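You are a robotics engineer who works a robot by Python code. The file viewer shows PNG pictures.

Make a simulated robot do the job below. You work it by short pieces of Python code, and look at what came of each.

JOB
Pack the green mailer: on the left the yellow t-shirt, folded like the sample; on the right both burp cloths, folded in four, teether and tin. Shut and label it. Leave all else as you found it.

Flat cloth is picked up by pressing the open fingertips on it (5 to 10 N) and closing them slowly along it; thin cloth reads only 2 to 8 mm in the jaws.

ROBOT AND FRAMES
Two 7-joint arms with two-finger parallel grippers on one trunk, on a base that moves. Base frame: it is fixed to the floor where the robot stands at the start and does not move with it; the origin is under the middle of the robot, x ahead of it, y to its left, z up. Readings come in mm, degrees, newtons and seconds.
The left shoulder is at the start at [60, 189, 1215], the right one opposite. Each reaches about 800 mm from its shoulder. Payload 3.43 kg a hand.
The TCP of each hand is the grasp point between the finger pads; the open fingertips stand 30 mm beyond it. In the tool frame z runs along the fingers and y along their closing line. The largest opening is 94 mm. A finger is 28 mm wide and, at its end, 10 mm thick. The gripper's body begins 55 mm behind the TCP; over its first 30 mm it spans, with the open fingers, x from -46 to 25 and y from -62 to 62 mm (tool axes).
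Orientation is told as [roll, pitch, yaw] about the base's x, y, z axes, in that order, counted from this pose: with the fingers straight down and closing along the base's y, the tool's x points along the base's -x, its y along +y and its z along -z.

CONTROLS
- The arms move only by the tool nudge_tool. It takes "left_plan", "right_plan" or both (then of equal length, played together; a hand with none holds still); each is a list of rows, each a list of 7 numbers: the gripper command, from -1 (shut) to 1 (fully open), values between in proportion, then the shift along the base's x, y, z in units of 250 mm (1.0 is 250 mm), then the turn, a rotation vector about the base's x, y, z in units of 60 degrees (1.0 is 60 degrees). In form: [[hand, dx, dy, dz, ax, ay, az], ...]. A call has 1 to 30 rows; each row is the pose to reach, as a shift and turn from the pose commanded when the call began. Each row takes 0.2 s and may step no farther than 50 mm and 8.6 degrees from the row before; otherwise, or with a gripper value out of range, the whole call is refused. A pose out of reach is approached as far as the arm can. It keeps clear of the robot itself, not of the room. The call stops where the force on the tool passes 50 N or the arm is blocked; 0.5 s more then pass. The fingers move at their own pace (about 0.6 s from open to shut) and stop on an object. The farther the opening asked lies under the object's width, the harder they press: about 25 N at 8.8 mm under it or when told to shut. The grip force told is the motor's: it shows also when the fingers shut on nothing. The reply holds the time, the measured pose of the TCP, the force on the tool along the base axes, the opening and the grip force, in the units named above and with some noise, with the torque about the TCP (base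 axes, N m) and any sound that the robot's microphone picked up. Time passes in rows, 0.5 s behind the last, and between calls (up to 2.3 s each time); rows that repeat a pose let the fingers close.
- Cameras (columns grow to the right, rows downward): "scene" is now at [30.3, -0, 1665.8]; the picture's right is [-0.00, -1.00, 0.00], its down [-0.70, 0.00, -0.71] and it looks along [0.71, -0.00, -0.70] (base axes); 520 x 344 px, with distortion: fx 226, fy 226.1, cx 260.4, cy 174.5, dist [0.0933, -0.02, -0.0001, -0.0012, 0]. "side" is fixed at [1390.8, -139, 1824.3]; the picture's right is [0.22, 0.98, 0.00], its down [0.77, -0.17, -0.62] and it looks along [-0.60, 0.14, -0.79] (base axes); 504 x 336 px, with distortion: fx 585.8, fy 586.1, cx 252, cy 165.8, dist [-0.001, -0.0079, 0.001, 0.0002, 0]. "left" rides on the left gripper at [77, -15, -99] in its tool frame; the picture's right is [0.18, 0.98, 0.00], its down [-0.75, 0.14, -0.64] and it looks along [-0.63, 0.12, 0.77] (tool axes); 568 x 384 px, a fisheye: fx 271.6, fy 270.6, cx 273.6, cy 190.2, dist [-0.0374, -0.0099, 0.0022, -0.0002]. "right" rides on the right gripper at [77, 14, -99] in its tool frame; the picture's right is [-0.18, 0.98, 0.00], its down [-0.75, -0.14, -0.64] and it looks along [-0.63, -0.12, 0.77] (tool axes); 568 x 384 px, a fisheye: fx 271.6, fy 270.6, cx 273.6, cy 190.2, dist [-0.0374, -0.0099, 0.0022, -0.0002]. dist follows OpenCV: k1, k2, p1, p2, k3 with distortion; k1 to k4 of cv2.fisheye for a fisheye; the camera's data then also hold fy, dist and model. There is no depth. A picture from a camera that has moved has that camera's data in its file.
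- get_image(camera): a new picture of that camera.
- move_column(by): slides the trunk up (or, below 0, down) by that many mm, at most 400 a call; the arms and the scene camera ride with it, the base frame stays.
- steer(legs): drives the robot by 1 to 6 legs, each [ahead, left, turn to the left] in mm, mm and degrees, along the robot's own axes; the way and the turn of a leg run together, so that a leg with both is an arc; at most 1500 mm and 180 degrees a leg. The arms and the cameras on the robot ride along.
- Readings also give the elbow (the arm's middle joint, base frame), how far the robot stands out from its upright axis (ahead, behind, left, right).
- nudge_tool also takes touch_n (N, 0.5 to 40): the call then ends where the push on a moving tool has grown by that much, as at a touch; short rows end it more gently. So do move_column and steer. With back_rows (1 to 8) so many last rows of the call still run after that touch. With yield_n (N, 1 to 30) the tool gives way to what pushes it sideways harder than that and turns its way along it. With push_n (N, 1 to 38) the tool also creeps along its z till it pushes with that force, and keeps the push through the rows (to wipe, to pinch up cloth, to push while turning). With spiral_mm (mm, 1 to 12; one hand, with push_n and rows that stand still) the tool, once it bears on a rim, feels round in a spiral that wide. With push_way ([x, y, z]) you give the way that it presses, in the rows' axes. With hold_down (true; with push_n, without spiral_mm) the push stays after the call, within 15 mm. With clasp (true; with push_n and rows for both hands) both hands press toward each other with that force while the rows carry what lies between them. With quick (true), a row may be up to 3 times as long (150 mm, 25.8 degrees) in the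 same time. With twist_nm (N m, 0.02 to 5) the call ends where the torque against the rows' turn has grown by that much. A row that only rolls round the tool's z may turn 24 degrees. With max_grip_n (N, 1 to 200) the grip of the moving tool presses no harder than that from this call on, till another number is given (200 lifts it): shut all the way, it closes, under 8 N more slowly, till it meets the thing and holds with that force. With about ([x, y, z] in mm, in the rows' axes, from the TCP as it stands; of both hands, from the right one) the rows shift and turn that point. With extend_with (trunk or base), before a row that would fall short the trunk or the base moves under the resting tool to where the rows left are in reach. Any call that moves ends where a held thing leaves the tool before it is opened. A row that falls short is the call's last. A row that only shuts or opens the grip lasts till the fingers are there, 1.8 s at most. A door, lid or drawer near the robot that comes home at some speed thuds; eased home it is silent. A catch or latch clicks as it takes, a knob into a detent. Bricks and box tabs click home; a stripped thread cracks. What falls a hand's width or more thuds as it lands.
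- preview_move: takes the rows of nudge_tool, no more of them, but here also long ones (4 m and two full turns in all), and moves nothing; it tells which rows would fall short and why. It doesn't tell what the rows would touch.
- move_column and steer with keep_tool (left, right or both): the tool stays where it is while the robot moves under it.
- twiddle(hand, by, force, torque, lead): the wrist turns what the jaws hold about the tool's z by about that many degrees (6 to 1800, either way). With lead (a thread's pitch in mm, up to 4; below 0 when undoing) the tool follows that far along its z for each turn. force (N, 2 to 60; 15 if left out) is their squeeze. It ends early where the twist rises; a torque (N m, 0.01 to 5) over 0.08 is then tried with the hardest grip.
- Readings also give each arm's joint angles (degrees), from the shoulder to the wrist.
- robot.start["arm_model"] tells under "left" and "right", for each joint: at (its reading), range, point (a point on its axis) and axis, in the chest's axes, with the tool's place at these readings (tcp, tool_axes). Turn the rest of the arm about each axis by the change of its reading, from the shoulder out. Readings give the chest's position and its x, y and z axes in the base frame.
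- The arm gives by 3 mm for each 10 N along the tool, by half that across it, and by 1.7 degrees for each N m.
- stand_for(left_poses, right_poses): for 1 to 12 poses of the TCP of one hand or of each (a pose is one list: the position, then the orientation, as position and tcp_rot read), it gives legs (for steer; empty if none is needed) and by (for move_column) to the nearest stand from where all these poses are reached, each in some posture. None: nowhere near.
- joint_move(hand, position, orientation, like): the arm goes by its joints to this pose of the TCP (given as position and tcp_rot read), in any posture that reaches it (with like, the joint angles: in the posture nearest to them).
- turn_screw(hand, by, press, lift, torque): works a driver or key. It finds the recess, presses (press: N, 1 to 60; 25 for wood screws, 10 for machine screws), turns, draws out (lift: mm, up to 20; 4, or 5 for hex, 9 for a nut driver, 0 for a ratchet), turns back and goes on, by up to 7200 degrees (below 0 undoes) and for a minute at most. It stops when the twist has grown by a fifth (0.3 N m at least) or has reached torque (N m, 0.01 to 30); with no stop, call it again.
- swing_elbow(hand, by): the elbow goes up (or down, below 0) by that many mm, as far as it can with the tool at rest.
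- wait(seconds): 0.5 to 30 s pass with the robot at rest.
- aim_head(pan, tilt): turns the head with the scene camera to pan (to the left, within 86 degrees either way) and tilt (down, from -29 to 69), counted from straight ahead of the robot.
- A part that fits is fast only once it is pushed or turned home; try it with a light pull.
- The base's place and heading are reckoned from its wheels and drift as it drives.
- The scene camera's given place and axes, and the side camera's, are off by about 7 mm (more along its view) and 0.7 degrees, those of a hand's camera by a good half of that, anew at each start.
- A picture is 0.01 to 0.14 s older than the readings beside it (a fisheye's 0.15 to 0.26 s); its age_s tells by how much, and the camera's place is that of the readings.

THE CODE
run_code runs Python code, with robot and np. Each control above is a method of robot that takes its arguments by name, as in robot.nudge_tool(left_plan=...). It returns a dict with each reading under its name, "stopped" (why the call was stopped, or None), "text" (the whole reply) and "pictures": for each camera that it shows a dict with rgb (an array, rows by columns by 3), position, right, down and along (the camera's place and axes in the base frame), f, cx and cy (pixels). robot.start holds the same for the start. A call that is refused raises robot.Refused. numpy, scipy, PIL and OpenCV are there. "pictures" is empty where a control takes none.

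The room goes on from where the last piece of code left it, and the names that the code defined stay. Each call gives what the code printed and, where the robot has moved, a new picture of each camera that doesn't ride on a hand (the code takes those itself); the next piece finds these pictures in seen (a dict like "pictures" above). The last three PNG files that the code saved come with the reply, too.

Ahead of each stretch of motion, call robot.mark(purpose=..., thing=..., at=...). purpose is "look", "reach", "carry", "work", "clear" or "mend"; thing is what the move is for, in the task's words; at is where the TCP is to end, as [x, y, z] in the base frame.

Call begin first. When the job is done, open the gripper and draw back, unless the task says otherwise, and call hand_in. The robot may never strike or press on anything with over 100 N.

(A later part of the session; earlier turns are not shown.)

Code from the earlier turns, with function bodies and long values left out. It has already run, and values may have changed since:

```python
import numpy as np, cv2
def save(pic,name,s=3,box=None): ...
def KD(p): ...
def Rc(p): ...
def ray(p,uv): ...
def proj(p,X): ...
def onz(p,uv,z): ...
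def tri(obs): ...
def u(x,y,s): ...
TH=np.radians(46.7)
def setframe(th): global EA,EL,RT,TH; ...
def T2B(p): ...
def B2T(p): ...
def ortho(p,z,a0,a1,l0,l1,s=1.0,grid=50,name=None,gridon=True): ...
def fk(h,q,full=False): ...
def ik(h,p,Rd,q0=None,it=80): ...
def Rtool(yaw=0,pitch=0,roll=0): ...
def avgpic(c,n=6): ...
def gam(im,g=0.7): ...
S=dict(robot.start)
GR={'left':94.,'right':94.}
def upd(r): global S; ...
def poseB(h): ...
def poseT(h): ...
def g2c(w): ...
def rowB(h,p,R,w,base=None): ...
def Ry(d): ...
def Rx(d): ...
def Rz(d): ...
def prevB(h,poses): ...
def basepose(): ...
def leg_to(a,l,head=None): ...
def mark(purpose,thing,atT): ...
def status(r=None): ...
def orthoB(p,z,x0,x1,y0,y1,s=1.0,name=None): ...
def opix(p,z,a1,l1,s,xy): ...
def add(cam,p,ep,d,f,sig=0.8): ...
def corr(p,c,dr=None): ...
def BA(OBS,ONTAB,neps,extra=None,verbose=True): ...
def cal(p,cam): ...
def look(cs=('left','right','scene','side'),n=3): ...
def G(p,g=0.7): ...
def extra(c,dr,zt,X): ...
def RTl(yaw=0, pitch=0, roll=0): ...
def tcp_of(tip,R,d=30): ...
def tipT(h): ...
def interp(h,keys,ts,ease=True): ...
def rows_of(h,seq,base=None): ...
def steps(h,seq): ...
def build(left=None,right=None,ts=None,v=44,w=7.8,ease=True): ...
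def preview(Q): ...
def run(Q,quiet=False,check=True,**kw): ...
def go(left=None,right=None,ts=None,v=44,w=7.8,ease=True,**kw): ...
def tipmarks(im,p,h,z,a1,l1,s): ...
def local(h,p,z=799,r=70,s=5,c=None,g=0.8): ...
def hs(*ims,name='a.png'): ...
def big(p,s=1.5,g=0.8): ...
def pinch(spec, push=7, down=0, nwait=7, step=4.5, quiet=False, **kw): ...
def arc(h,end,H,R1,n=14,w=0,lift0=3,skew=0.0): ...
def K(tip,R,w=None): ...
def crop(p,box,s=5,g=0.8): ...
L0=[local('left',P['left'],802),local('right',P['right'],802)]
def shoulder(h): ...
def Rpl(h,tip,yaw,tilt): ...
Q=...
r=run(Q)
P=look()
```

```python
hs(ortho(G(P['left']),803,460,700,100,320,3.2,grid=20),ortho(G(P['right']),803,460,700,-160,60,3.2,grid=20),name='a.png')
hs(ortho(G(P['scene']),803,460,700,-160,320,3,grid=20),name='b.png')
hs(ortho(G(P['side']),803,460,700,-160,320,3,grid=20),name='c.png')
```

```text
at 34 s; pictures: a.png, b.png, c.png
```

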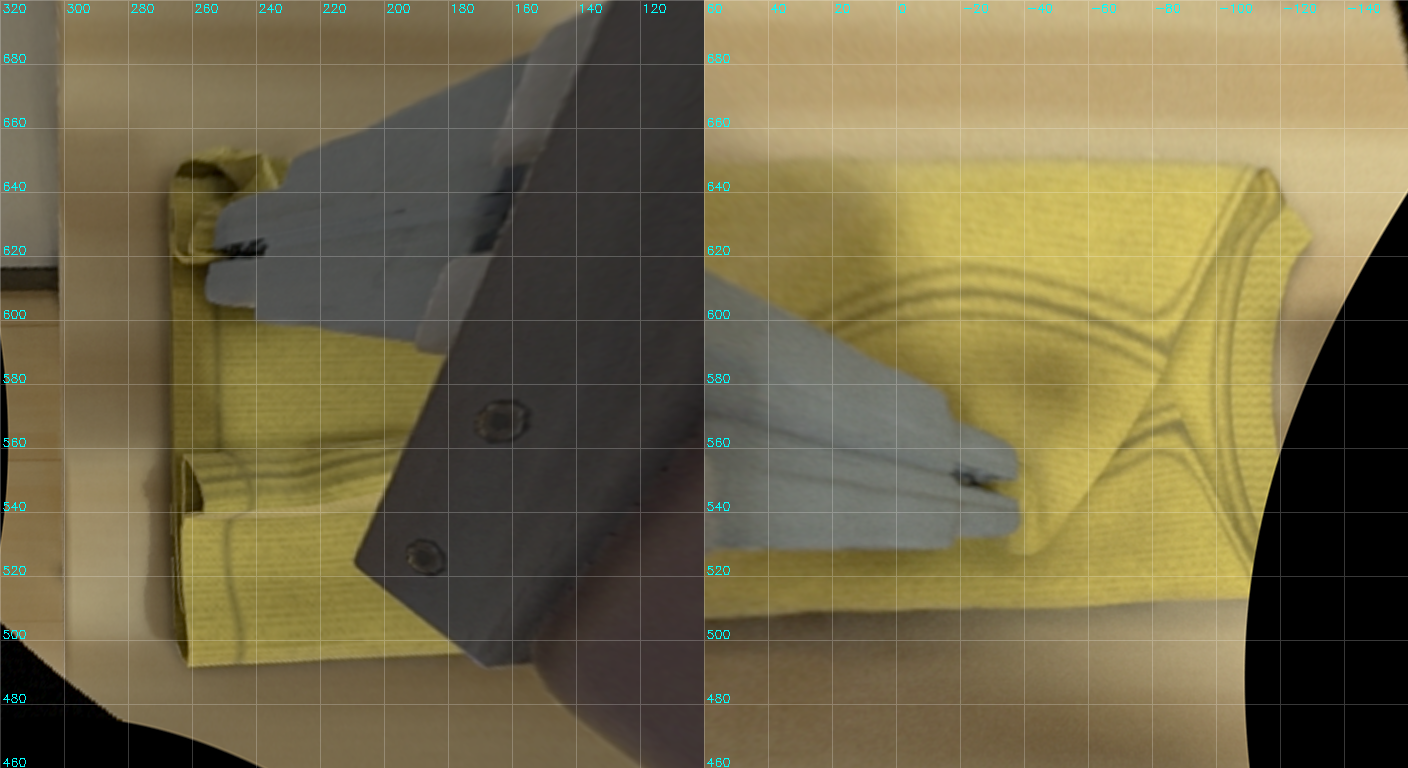

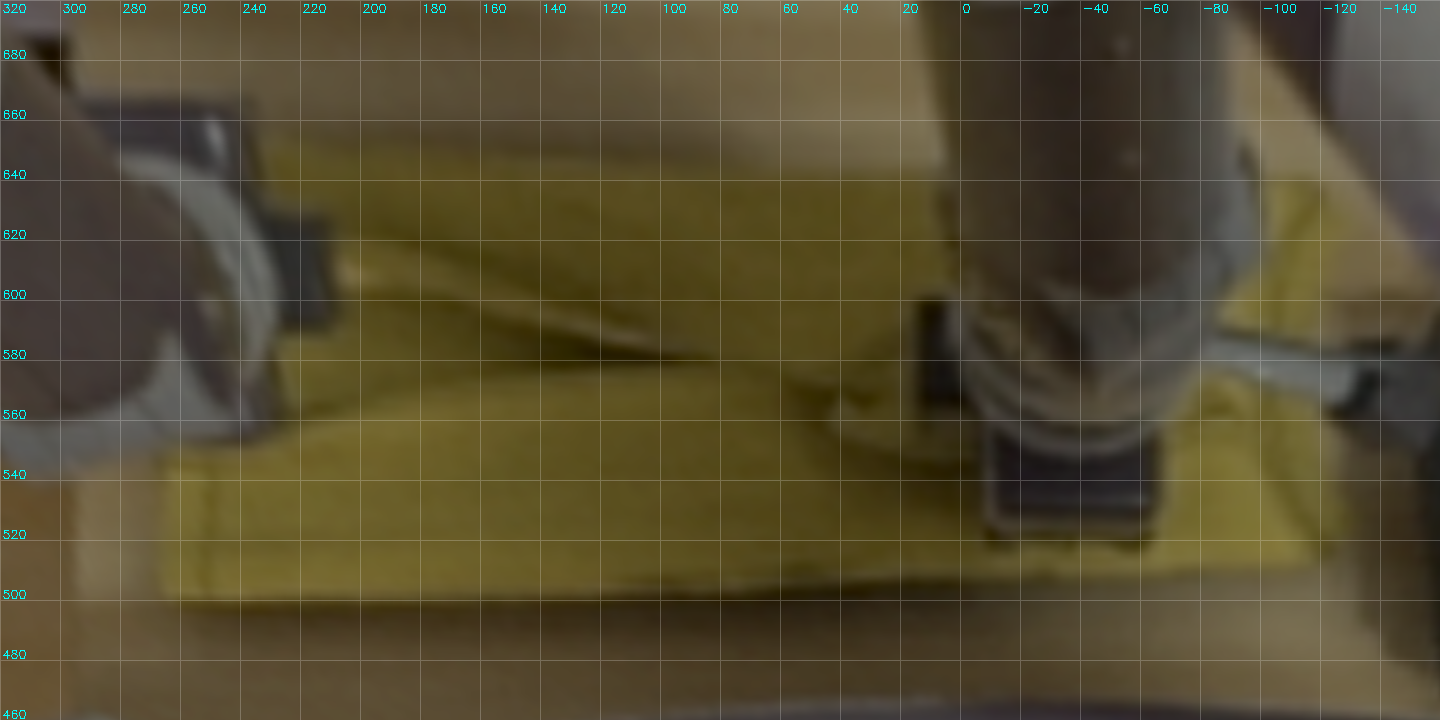

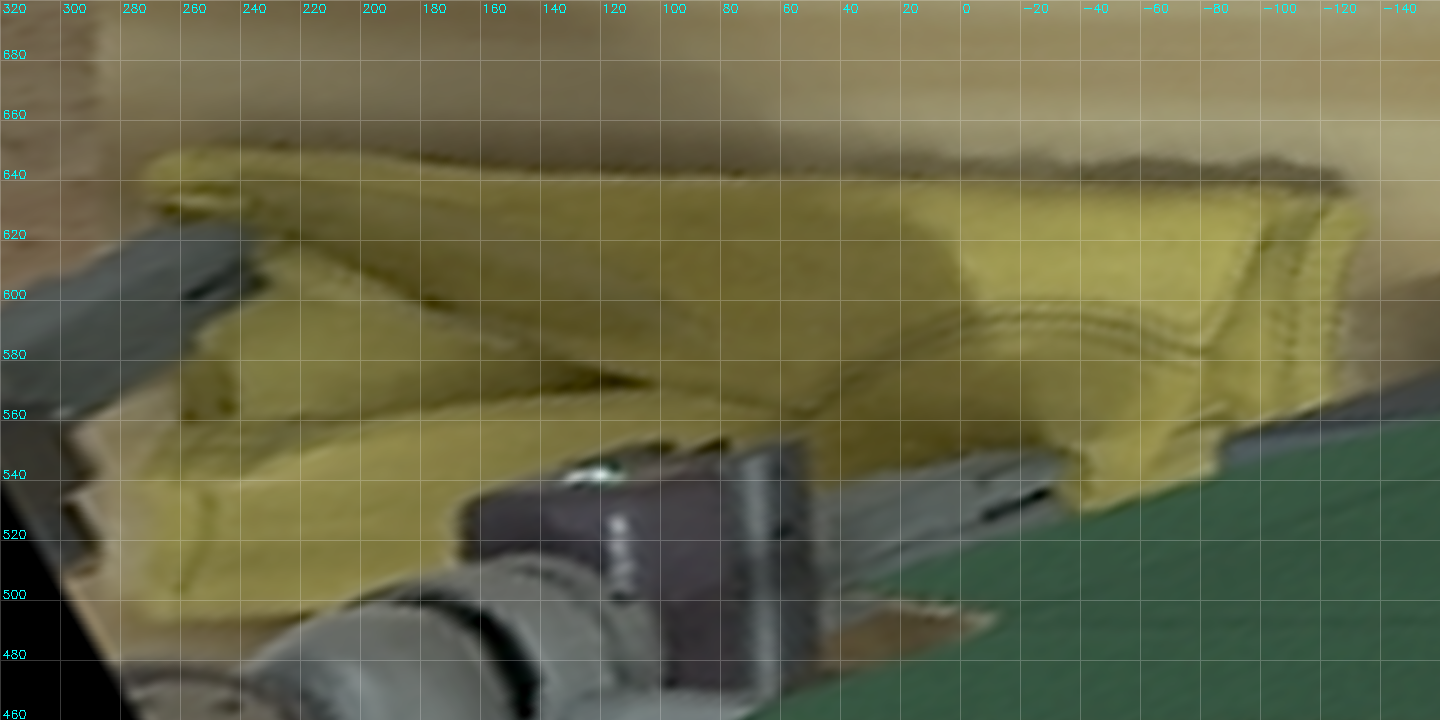

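```python
mark('mend','yellow t-shirt',(574,-31,848))
Rr=RTl(90)
r=go(right=[K((595,-31,872),Rr,0),K((655,-31,901),Rr,0),K((615,-31,880),Rr,0),K((574,-31,819),Rr,0)],ts=[4,4,3,5])
P=look()
hs(big(P['left']),big(P['right']),name='a.png'); 
hs(ortho(G(P['right']),805,460,700,-160,60,3,grid=20),ortho(G(P['side']),805,460,700,-160,160,3,grid=20),name='b.png')
```

```text
rows 16
  | right joints allow a turn about the tool's z of: [360.0, -280.0]
  | stops so far: 1
left T [603.  238.9 836.5] rpy [ 26.8   6.8 -88.1] z-axis [ 0.45  0.12 -0.89] F [-0.5 -1.1  0.3] w 2.6 gf 16.0 q [  15   14   93   74    0  -29 -105]
right T [573.9 -30.9 849.5] rpy [-0.1 -0.1 89.8] z-axis [ 0.  0. -1.] F [-0.1 -0.1  0.3] w 3.6 gf 18.1 q [-35  52  23 105   1   0 -56]
base [250.  -29.8] 0.2 chest z 1217.5 t 37.0
at 40 s; pictures: scene, side, a.png, b.png
```

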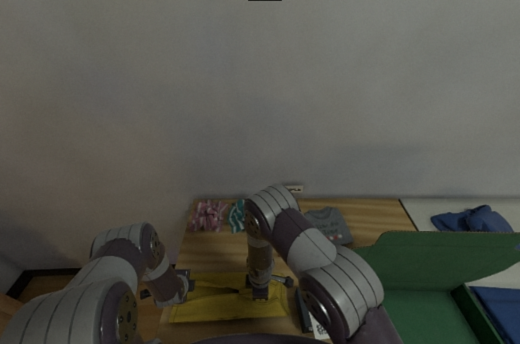

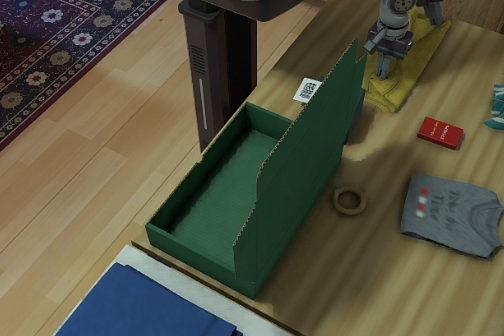

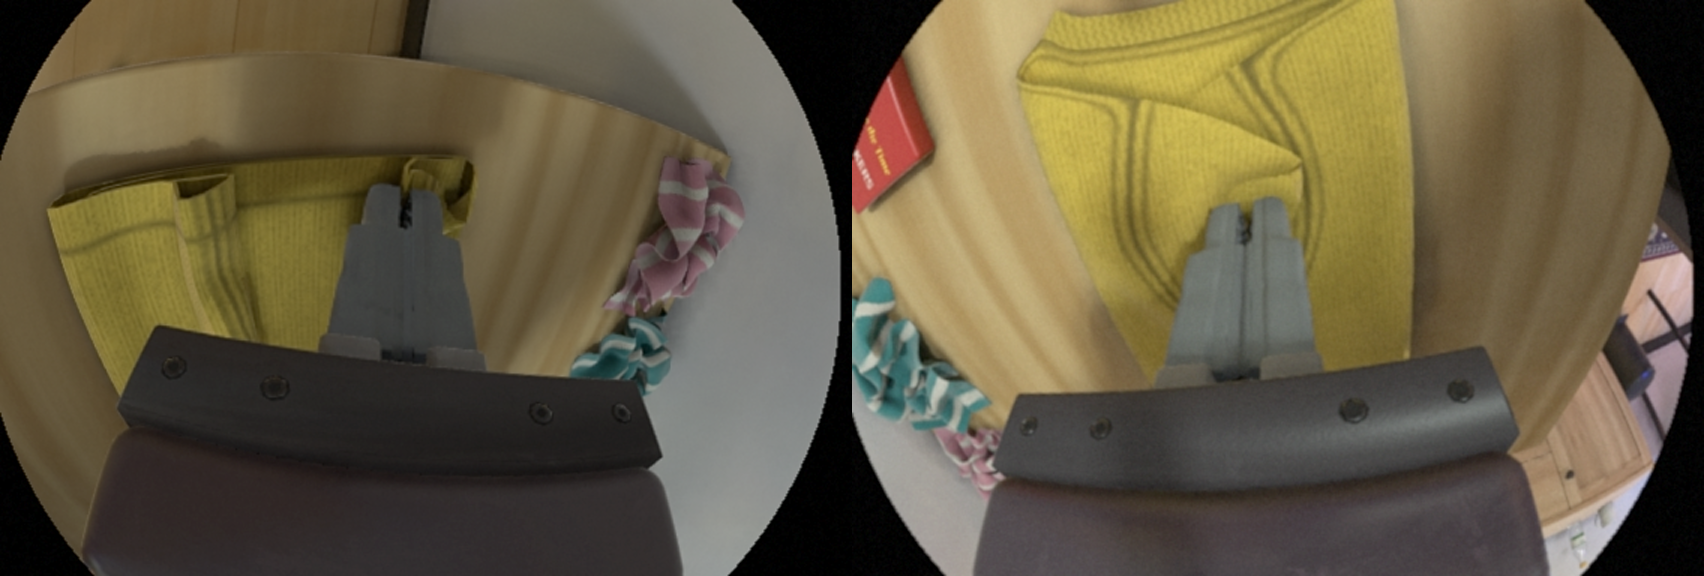

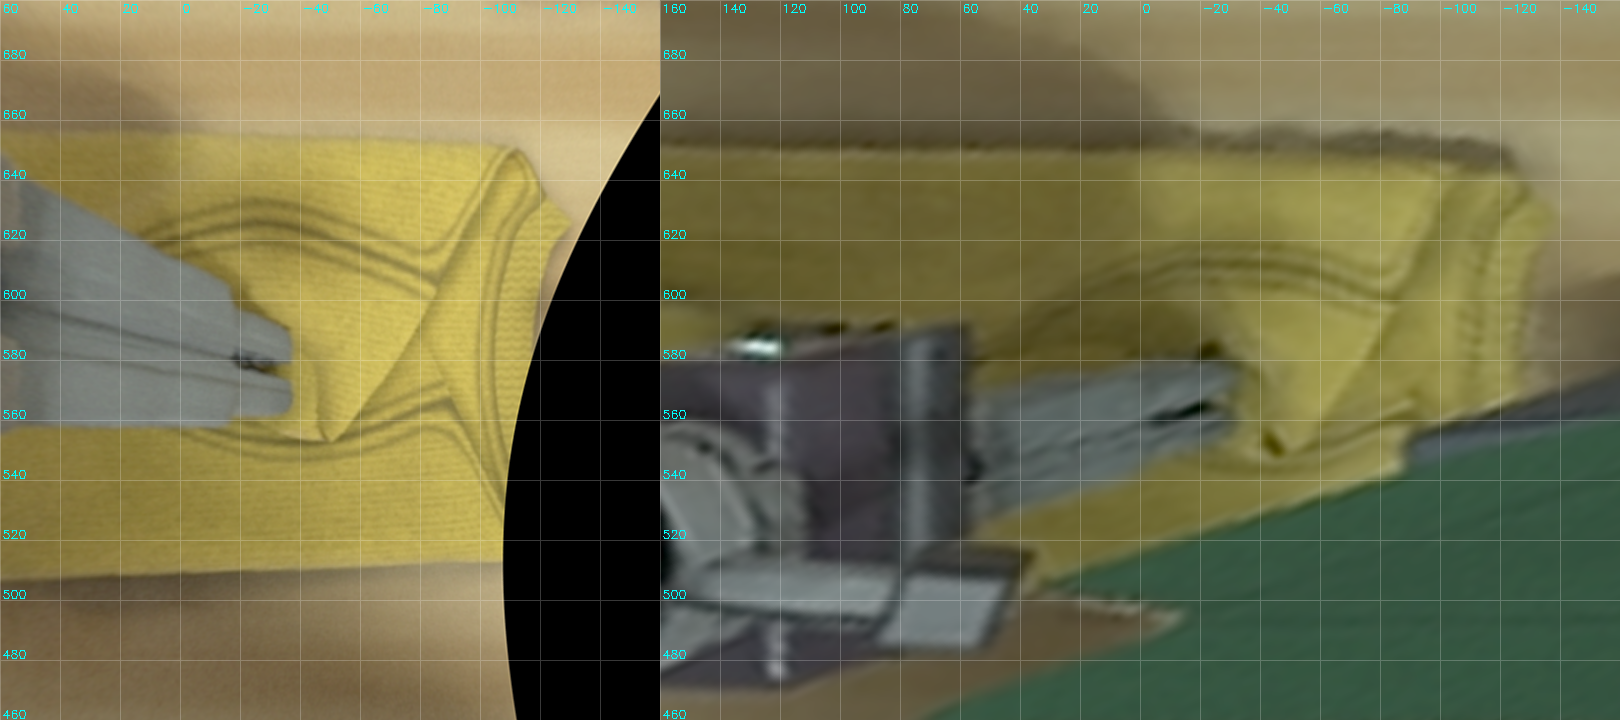

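```python
mark('clear','yellow t-shirt',(540,0,900))
Rr=Rpl('right',(545,-31,809),90,-12); Rl=Rpl('left',(610,243,809),-90,-14)
r=go(left=[K((608,243,811),Rl,22),K((582,243,806.5),RTl(-90),22),K((575,243,875),RTl(-90),30)],
     right=[K((556,-31,809),Rr,40),K((529,-31,809),Rr,40),K((545,-25,875),RTl(90),36)],ts=[4,4,4])
P=look()
hs(big(P['left']),big(P['right']),name='a.png'); 
hs(ortho(G(P['left']),805,460,700,80,320,3,grid=20),ortho(G(P['right']),805,460,700,-160,80,3,grid=20),name='b.png')
hs(ortho(G(P['scene']),805,460,700,-160,320,3,grid=20),name='c.png')
```

```text
rows 12
  | left joints allow a turn about the tool's z of: [60.0, -280.0]
  | right joints allow a turn about the tool's z of: [360.0, -120.0]
  | stops so far: 1
left T [575.  243.4 904.3] rpy [  0.1  -0.1 -90.2] z-axis [ 0. -0. -1.] F [-0.2  0.1 -0.2] w 29.6 gf 0.1 q [  18    9   72   87    1   12 -108]
right T [545.4 -24.7 904.4] rpy [ 0.1 -0.1 90.2] z-axis [-0.  0. -1.] F [-0.  -0.1  0.1] w 36.5 gf 0.1 q [-39  40  25 113   5   2 -56]
base [250.  -29.8] 0.2 chest z 1221.5 t 43.2
at 43 s; pictures: scene, side, a.png, b.png, c.png
```

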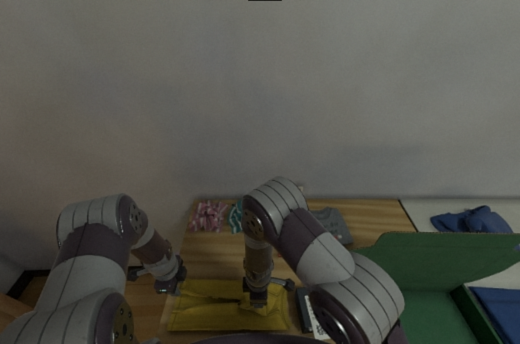

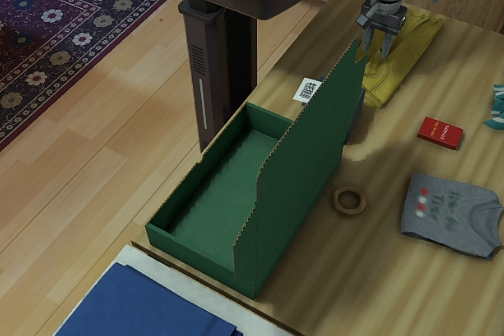

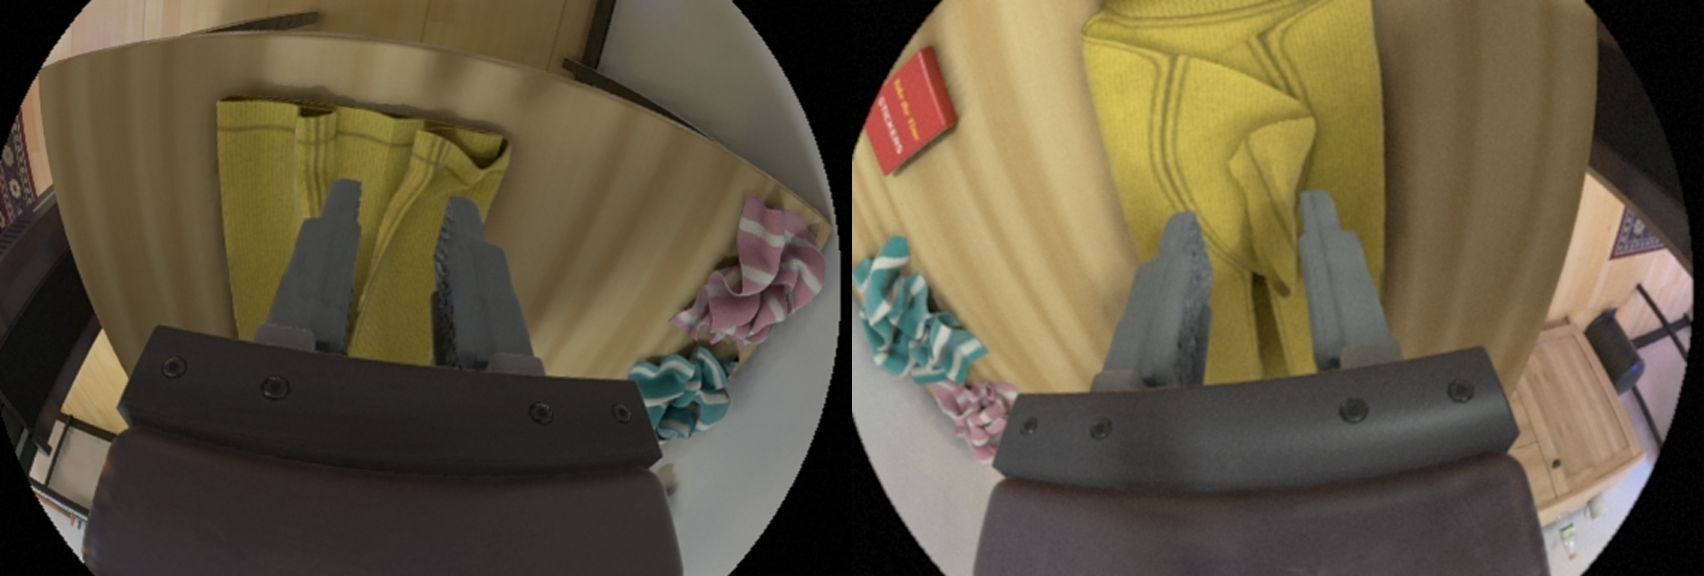

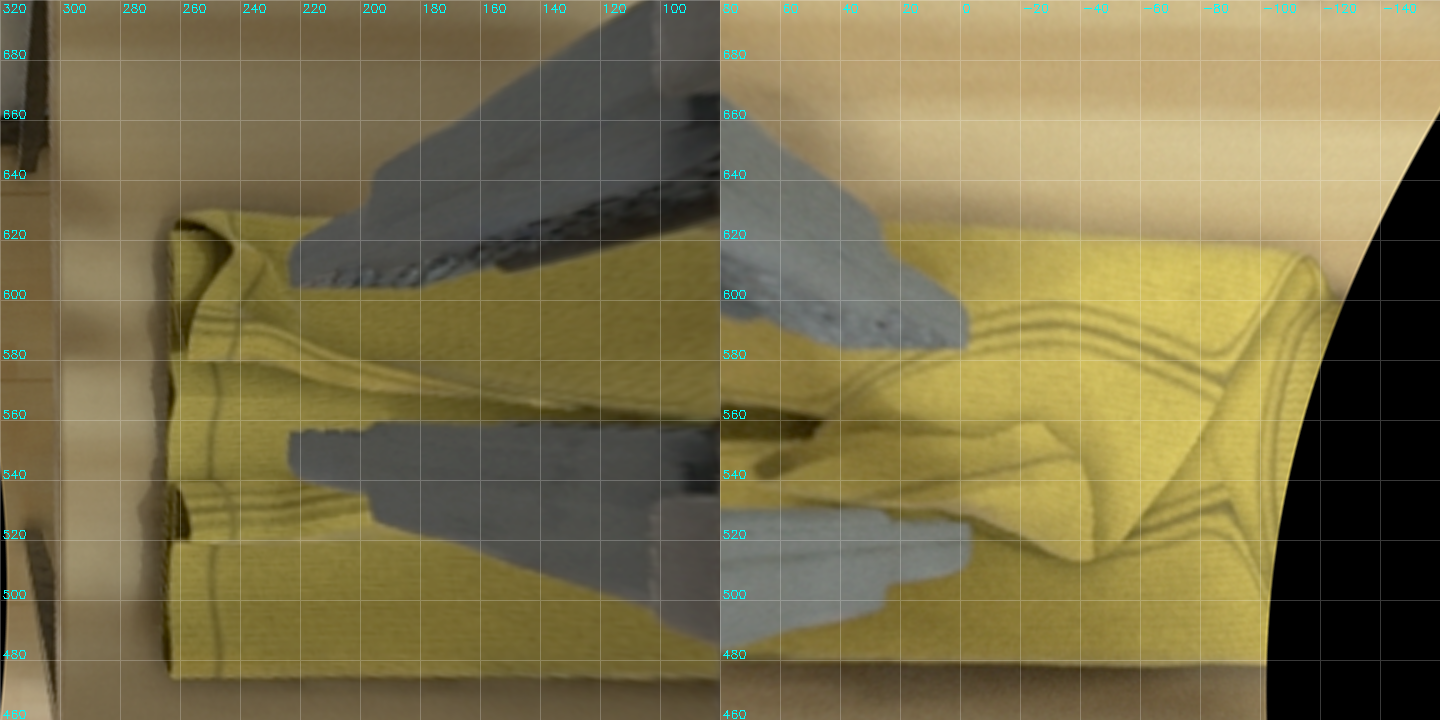

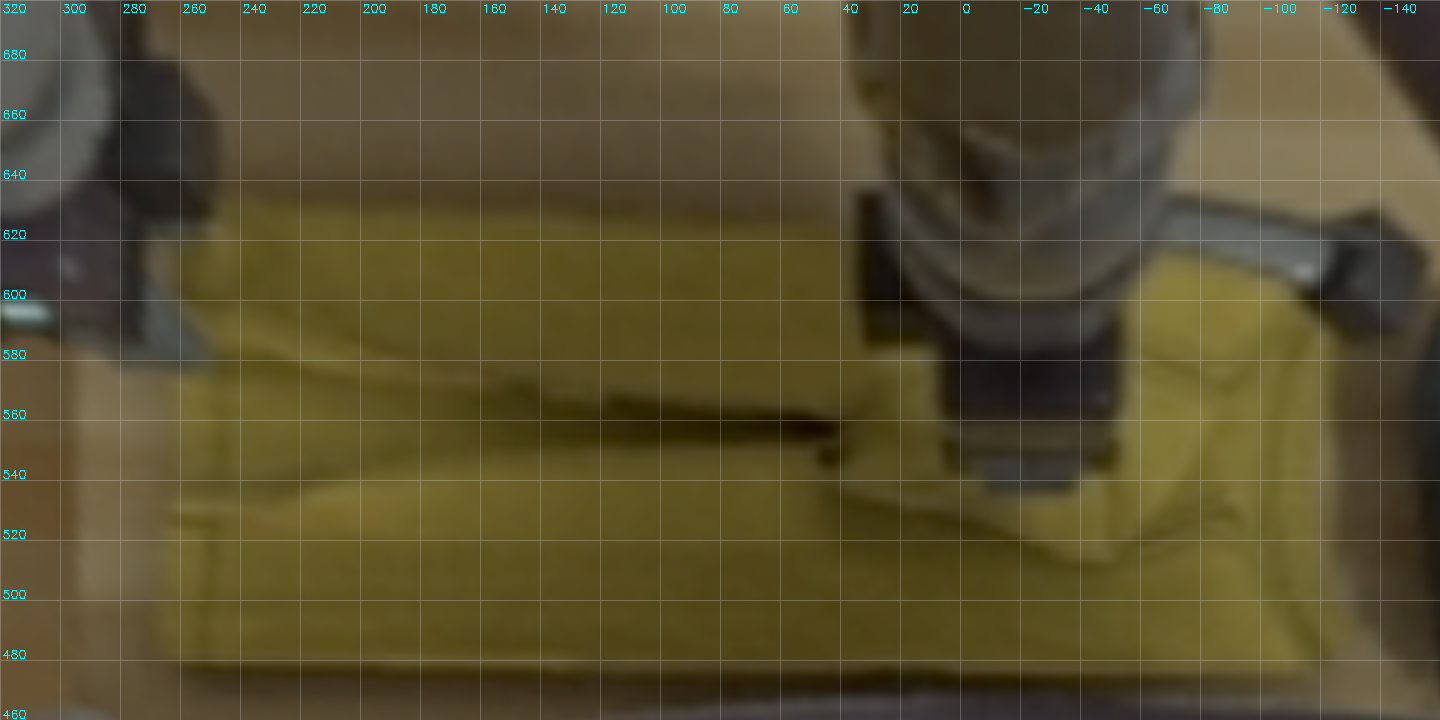

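```python
def virt(stand):
    # maps table poses meant for another stand into poses for the present stand
    p,hd=basepose(); cur=B2T([p[0],p[1],0]); dh=(hd-np.degrees(TH))-stand[2]; M=Rz(dh); o=np.array([stand[0],stand[1],0.])
    return lambda k:(M@(np.array(k[0],float)-o)+cur,M@k[1],k[2])
def prevK(left=None,right=None):
    return preview(build(left,right,v=60,w=15))
for st in [(250,-120,35),(250,-100,30),(270,-130,40)]:
    f=virt(st); f2=virt((st[0],st[1]-170,st[2]))
    Rl=RTl(0,-8); Rr=RTl(179)
    Lk=[f(K((497,241,880),Rl,34)),f(K((497,241,803),Rl,34)),f(K((497,156,890),Rl,0)),f2(K((497,-79,815),Rl,0))]
    Rk=[f(K((612,241,880),Rr,34)),f(K((612,241,803),Rr,34)),f(K((612,156,890),Rr,0)),f2(K((612,-79,815),Rr,0))]
    print(st,prevK(Lk,Rk))
```

```text
(250, -120, 35) every row is in reach
(250, -100, 30) every row is in reach
(270, -130, 40) every row is in reach
at 43 s; pictures: scene, side
```

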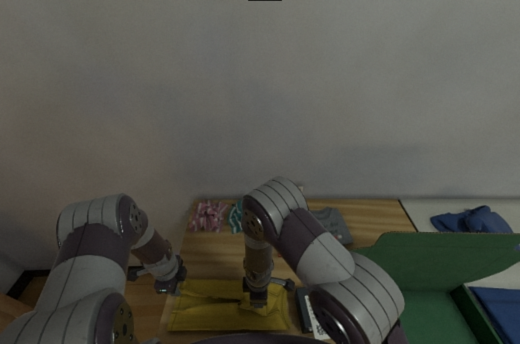

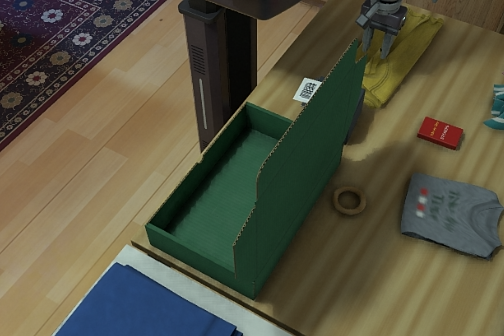

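```python
def segd(p1,p2,q1,q2,n=12):
    A=np.linspace(p1,p2,n); B=np.linspace(q1,q2,n); return np.min(np.linalg.norm(A[:,None]-B[None],axis=2))
def armpts(h,pT,RTt,stand,cz=1220,q0=None):
    M=Rz(-stand[2]); p=M@(np.array(pT,float)-[stand[0],stand[1],cz]); R=M@RTt
    best=None
    for s in ([q0] if q0 is not None else [])+[[0,40,40,80,0,20,y] for y in (0,-100,100)]:
        q,e=ik(h,p,R,s)
        if best is None or e<best[1]: best=(q,e)
        if e<1: break
    t,R,pts,axs=fk(h,best[0],True)
    return best,[pts[1],pts[2],pts[3],pts[4],pts[5],t-R[:,2]*90]
def clear(kl,kr,stand):
    (ql,el),A=armpts('left',kl[0],kl[1],stand); (qr,er),B=armpts('right',kr[0],kr[1],stand)
    d=[[segd(A[i],A[i+1],B[j],B[j+1]) for j in range(5)] for i in range(5)]
    return round(el),round(er),round(np.min(d)),np.unravel_index(np.argmin(d),(5,5))
for st in [(250,-120,35),(230,-110,25),(270,-170,45),(300,-200,50)]:
    f=virt(st); Rl=RTl(0,-8); Rr=RTl(179)
    Lk=[K((497,241,880),Rl,34),K((497,241,803),Rl,34),K((497,76,950),Rl,0),K((497,-79,815),Rl,0)]
    Rk=[K((612,241,880),Rr,34),K((612,241,803),Rr,34),K((612,76,950),Rr,0),K((612,-79,815),Rr,0)]
    print(st,prevK([f(k) for k in Lk],[f(k) for k in Rk])[:250])
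    print([clear(a,b,st) for a,b in zip(Lk[1:],Rk[1:])], clear(Lk[-1],Rk[-1],(st[0],st[1]-170,st[2])))
```

```text
(250, -120, 35) left hand would fall short: row 15, 16, 17, 18 (row 15: the arm would meet the robot's body; short by 10.0 mm and 0.0 degrees; the last pose is in reach with the trunk moved by -50.0 mm; with extend_with the robot looks for a place from which the row
[(0, 0, 132, (np.int64(4), np.int64(4))), (0, 0, 132, (np.int64(4), np.int64(4))), (0, 0, 129, (np.int64(2), np.int64(1)))] (0, 0, 129, (np.int64(2), np.int64(2)))
(230, -110, 25) every row is in reach
[(0, 1, 131, (np.int64(4), np.int64(4))), (0, 0, 131, (np.int64(4), np.int64(4))), (0, 0, 115, (np.int64(2), np.int64(1)))] (0, 0, 113, (np.int64(2), np.int64(2)))
(270, -170, 45) every row is in reach
[(0, 0, 132, (np.int64(4), np.int64(4))), (0, 0, 132, (np.int64(4), np.int64(4))), (0, 0, 132, (np.int64(4), np.int64(4)))] (0, 0, 132, (np.int64(4), np.int64(4)))
(300, -200, 50) every row is in reach
[(0, 0, 132, (np.int64(4), np.int64(4))), (0, 0, 132, (np.int64(4), np.int64(4))), (0, 0, 132, (np.int64(4), np.int64(4)))] (0, 0, 131, (np.int64(4), np.int64(4)))
at 43 s; pictures: scene, side
```

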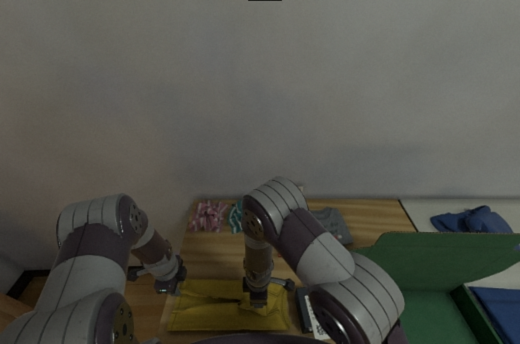

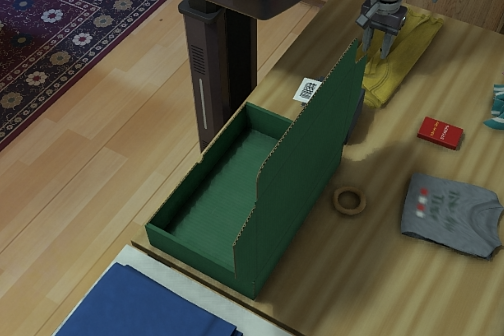

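```python
for z in [900,950,1000,1050,1100]: print(z,B2T(onz(P['side'],(266,19),z)).round())
hs(crop(P['side'],(160,0,330,110),7),name='c.png')
mark('reach','yellow t-shirt',(497,241,860))
r=upd(robot.steer(legs=[leg_to(270,-165,np.degrees(TH)+44)])); status(r)
Rl=RTl(0,-8); Rr=RTl(179)
Q=build(left=[K((497,243,850),Rl,34),K((497,241,835),Rl,34)],right=[K((615,225,870),RTl(172),34),K((613,241,835),Rr,34)])
st=(*B2T([*basepose()[0],0])[:2],basepose()[1]-np.degrees(TH))
print([clear(a,b,st)[2] for a,b in list(zip(Q['left'],Q['right']))[::2]])
r=run(Q)
P=look()
hs(big(P['left']),big(P['right']),name='a.png'); hs(local('left',P['left'],803,80,4.5),local('right',P['right'],803,80,4.5),name='b.png')
```

```text
900 [[271. -82. 900.]]
950 [[ 302. -138.  950.]]
1000 [[ 334. -194. 1000.]]
1050 [[ 366. -250. 1050.]]
1100 [[ 398. -306. 1100.]]
  | stops so far: 1
left T [313.4 259.  903.9] rpy [  0.2  -0.2 -46.4] z-axis [ 0. -0. -1.] F [-0.2 -0.1  0. ] w 29.6 gf 0.1 q [  18    9   72   87    1   12 -108]
right T [477.3  44.8 904.4] rpy [ 1.000e-01 -1.000e-01  1.341e+02] z-axis [-0.  0. -1.] F [0.  0.  0.3] w 36.5 gf 0.0 q [-39  40  25 113   5   2 -56]
base [ 267.5 -160.7] 44.0 chest z 1221.5 t 45.7
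[266, 243, 205, 167, 142, 133]
rows 11
  | left joints allow a turn about the tool's z of: [120.0, -310.0]
  | right joints allow a turn about the tool's z of: [280.0, -60.0]
  | stops so far: 1
left T [492.7 240.  865.4] rpy [-0.2 -8.  -0.1] z-axis [ 0.14 -0.   -0.99] F [-0.1 -0.1  0.1] w 32.8 gf 0.0 q [ -5  32  60  69  22  13 -60]
right T [613.6 239.5 864.7] rpy [ 1.00e-01 -2.00e-01  1.79e+02] z-axis [-0. -0. -1.] F [-0.  -0.1  0.2] w 33.5 gf 0.1 q [ -27   78    3   57    0   42 -108]
base [ 267.5 -160.7] 43.9 chest z 1221.6 t 48.5
at 48 s; pictures: scene, side, c.png, a.png, b.png
```

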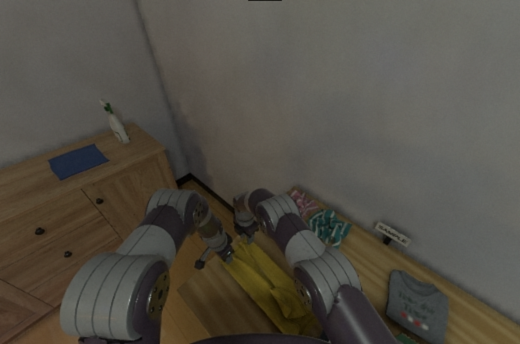

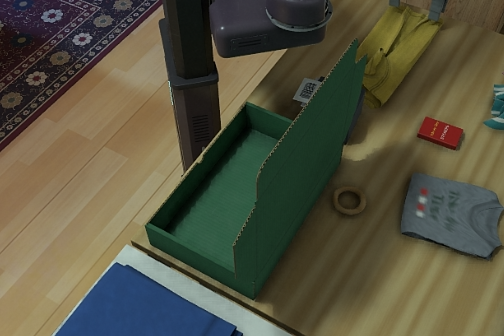

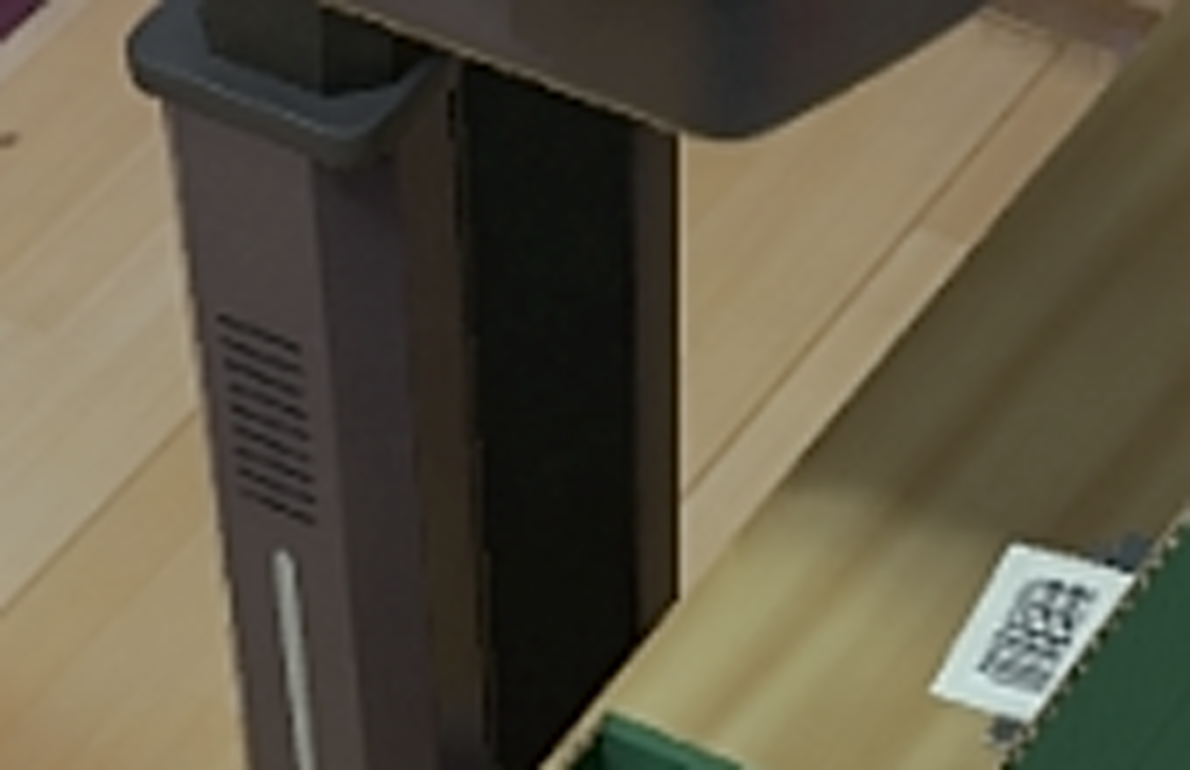

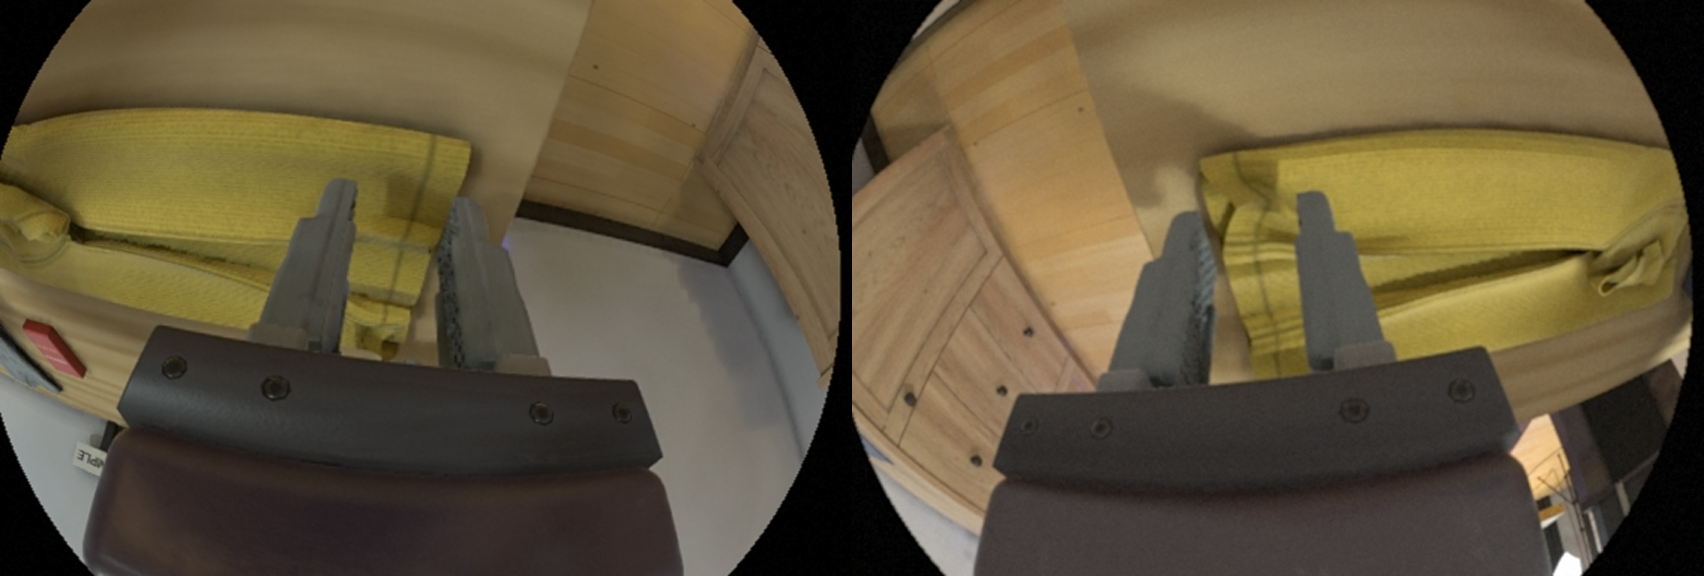

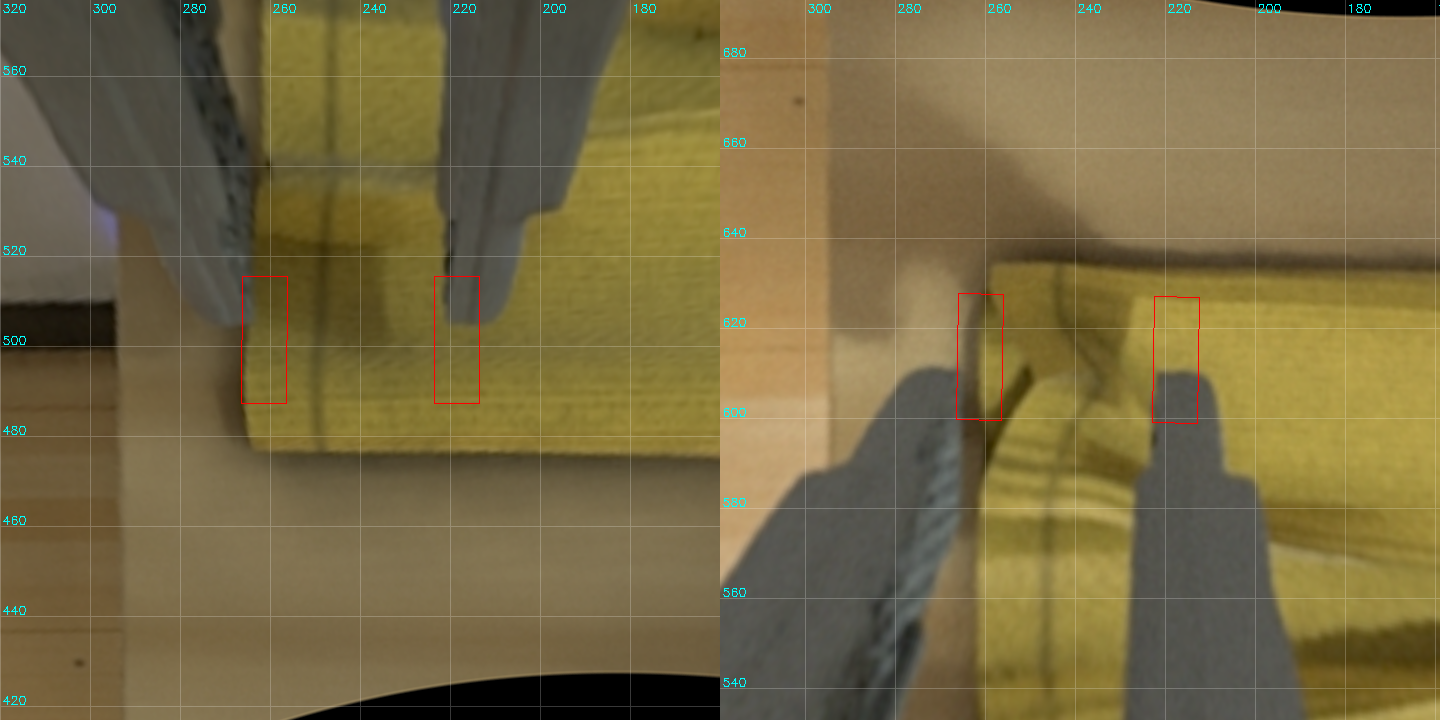

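```python
GR['left']=33; GR['right']=33.5
r=pinch({'left':((-3,-2,-19),(0,-1,0)),'right':((0,-6,-19),(0,-1,0))},nwait=7)
P=look(('left','right'),1)
hs(big(P['left']),big(P['right']),name='a.png')
print(tipT('left'),tipT('right'))
```

```text
rows 16
  | left joints allow a turn about the tool's z of: [120.0, -340.0]
  | right joints allow a turn about the tool's z of: [280.0, -60.0]
  | stops so far: 1
left T [492.6 223.6 832.8] rpy [ 0.2 -8.1 -0.1] z-axis [ 0.14  0.   -0.99] F [0.5 1.3 6.2] w 3.6 gf 25.6 q [ -8  36  64  64  27  10 -63]
right T [614.  221.2 833.2] rpy [ -0.5  -0.2 178.9] z-axis [-0.    0.01 -1.  ] F [-0.2  1.8  7.5] w 3.5 gf 11.1 q [ -26   78    6   59    1   36 -109]
base [ 267.5 -160.7] 43.9 chest z 1221.6 t 52.1
[496.7880785  223.66616502 803.09947122] [613.85367861 221.43234805 803.20132507]
at 52 s; pictures: scene, side, a.png
```

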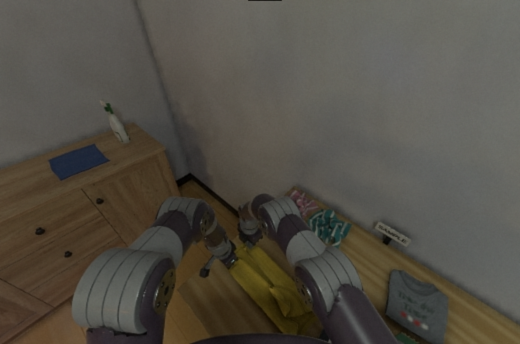

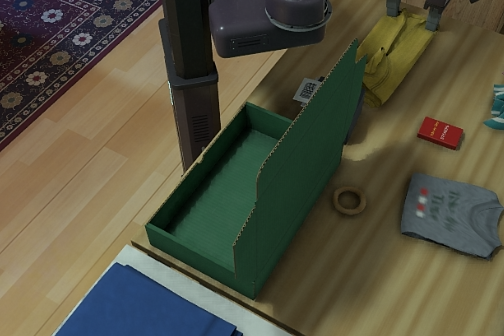

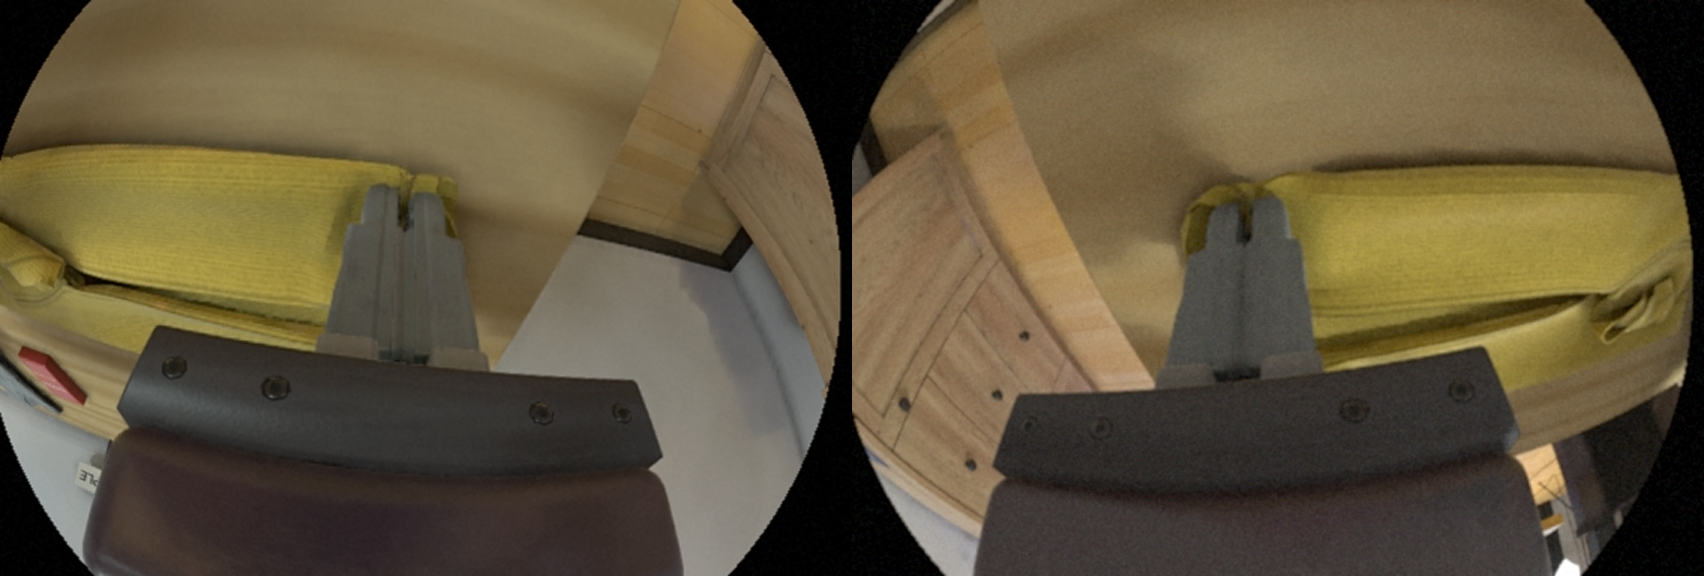

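```python
mark('work','yellow t-shirt',(490,-75,850))
path=[(0,178,852),(-2,75,930),(-4,-15,885),(-5,-58,842)]
Q=build(left=[K((497+d,l+1,z),Rl,0) for d,l,z in path],right=[K((614+d,l-1,z),Rr,0) for d,l,z in path],ts=[5,6,5,4])
print([clear(a,b,st)[2] for a,b in list(zip(Q['left'],Q['right']))[::3]])
r=run(Q)
P=look()
hs(big(P['left']),big(P['right']),name='a.png'); 
hs(ortho(G(P['left']),805,440,680,-180,140,2.5,grid=20),ortho(G(P['right']),805,440,680,-180,140,2.5,grid=20),name='b.png')
hs(crop(P['side'],(330,0,480,130),7),name='c.png')
```

```text
[134, 133, 133, 134, 134, 134, 134]
rows 20
  | left joints allow a turn about the tool's z of: [180.0, -320.0]
  | right joints allow a turn about the tool's z of: [300.0, -200.0]
  | stops so far: 1
left T [488.5 -57.8 869.6] rpy [-0.2 -7.8 -0. ] z-axis [ 0.14 -0.   -0.99] F [0.2 0.3 0.2] w 3.5 gf 24.9 q [-58  27  59  90  29  -4 -14]
right T [608.9 -61.9 868.7] rpy [6.000e-01 1.000e-01 1.788e+02] z-axis [ 0.   -0.01 -1.  ] F [-0.2  0.2  0.4] w 3.5 gf 11.2 q [  -6   22   64   93  -23    1 -106]
base [ 267.5 -160.7] 43.9 chest z 1221.5 t 56.6
at 57 s; pictures: scene, side, a.png, b.png, c.png
```

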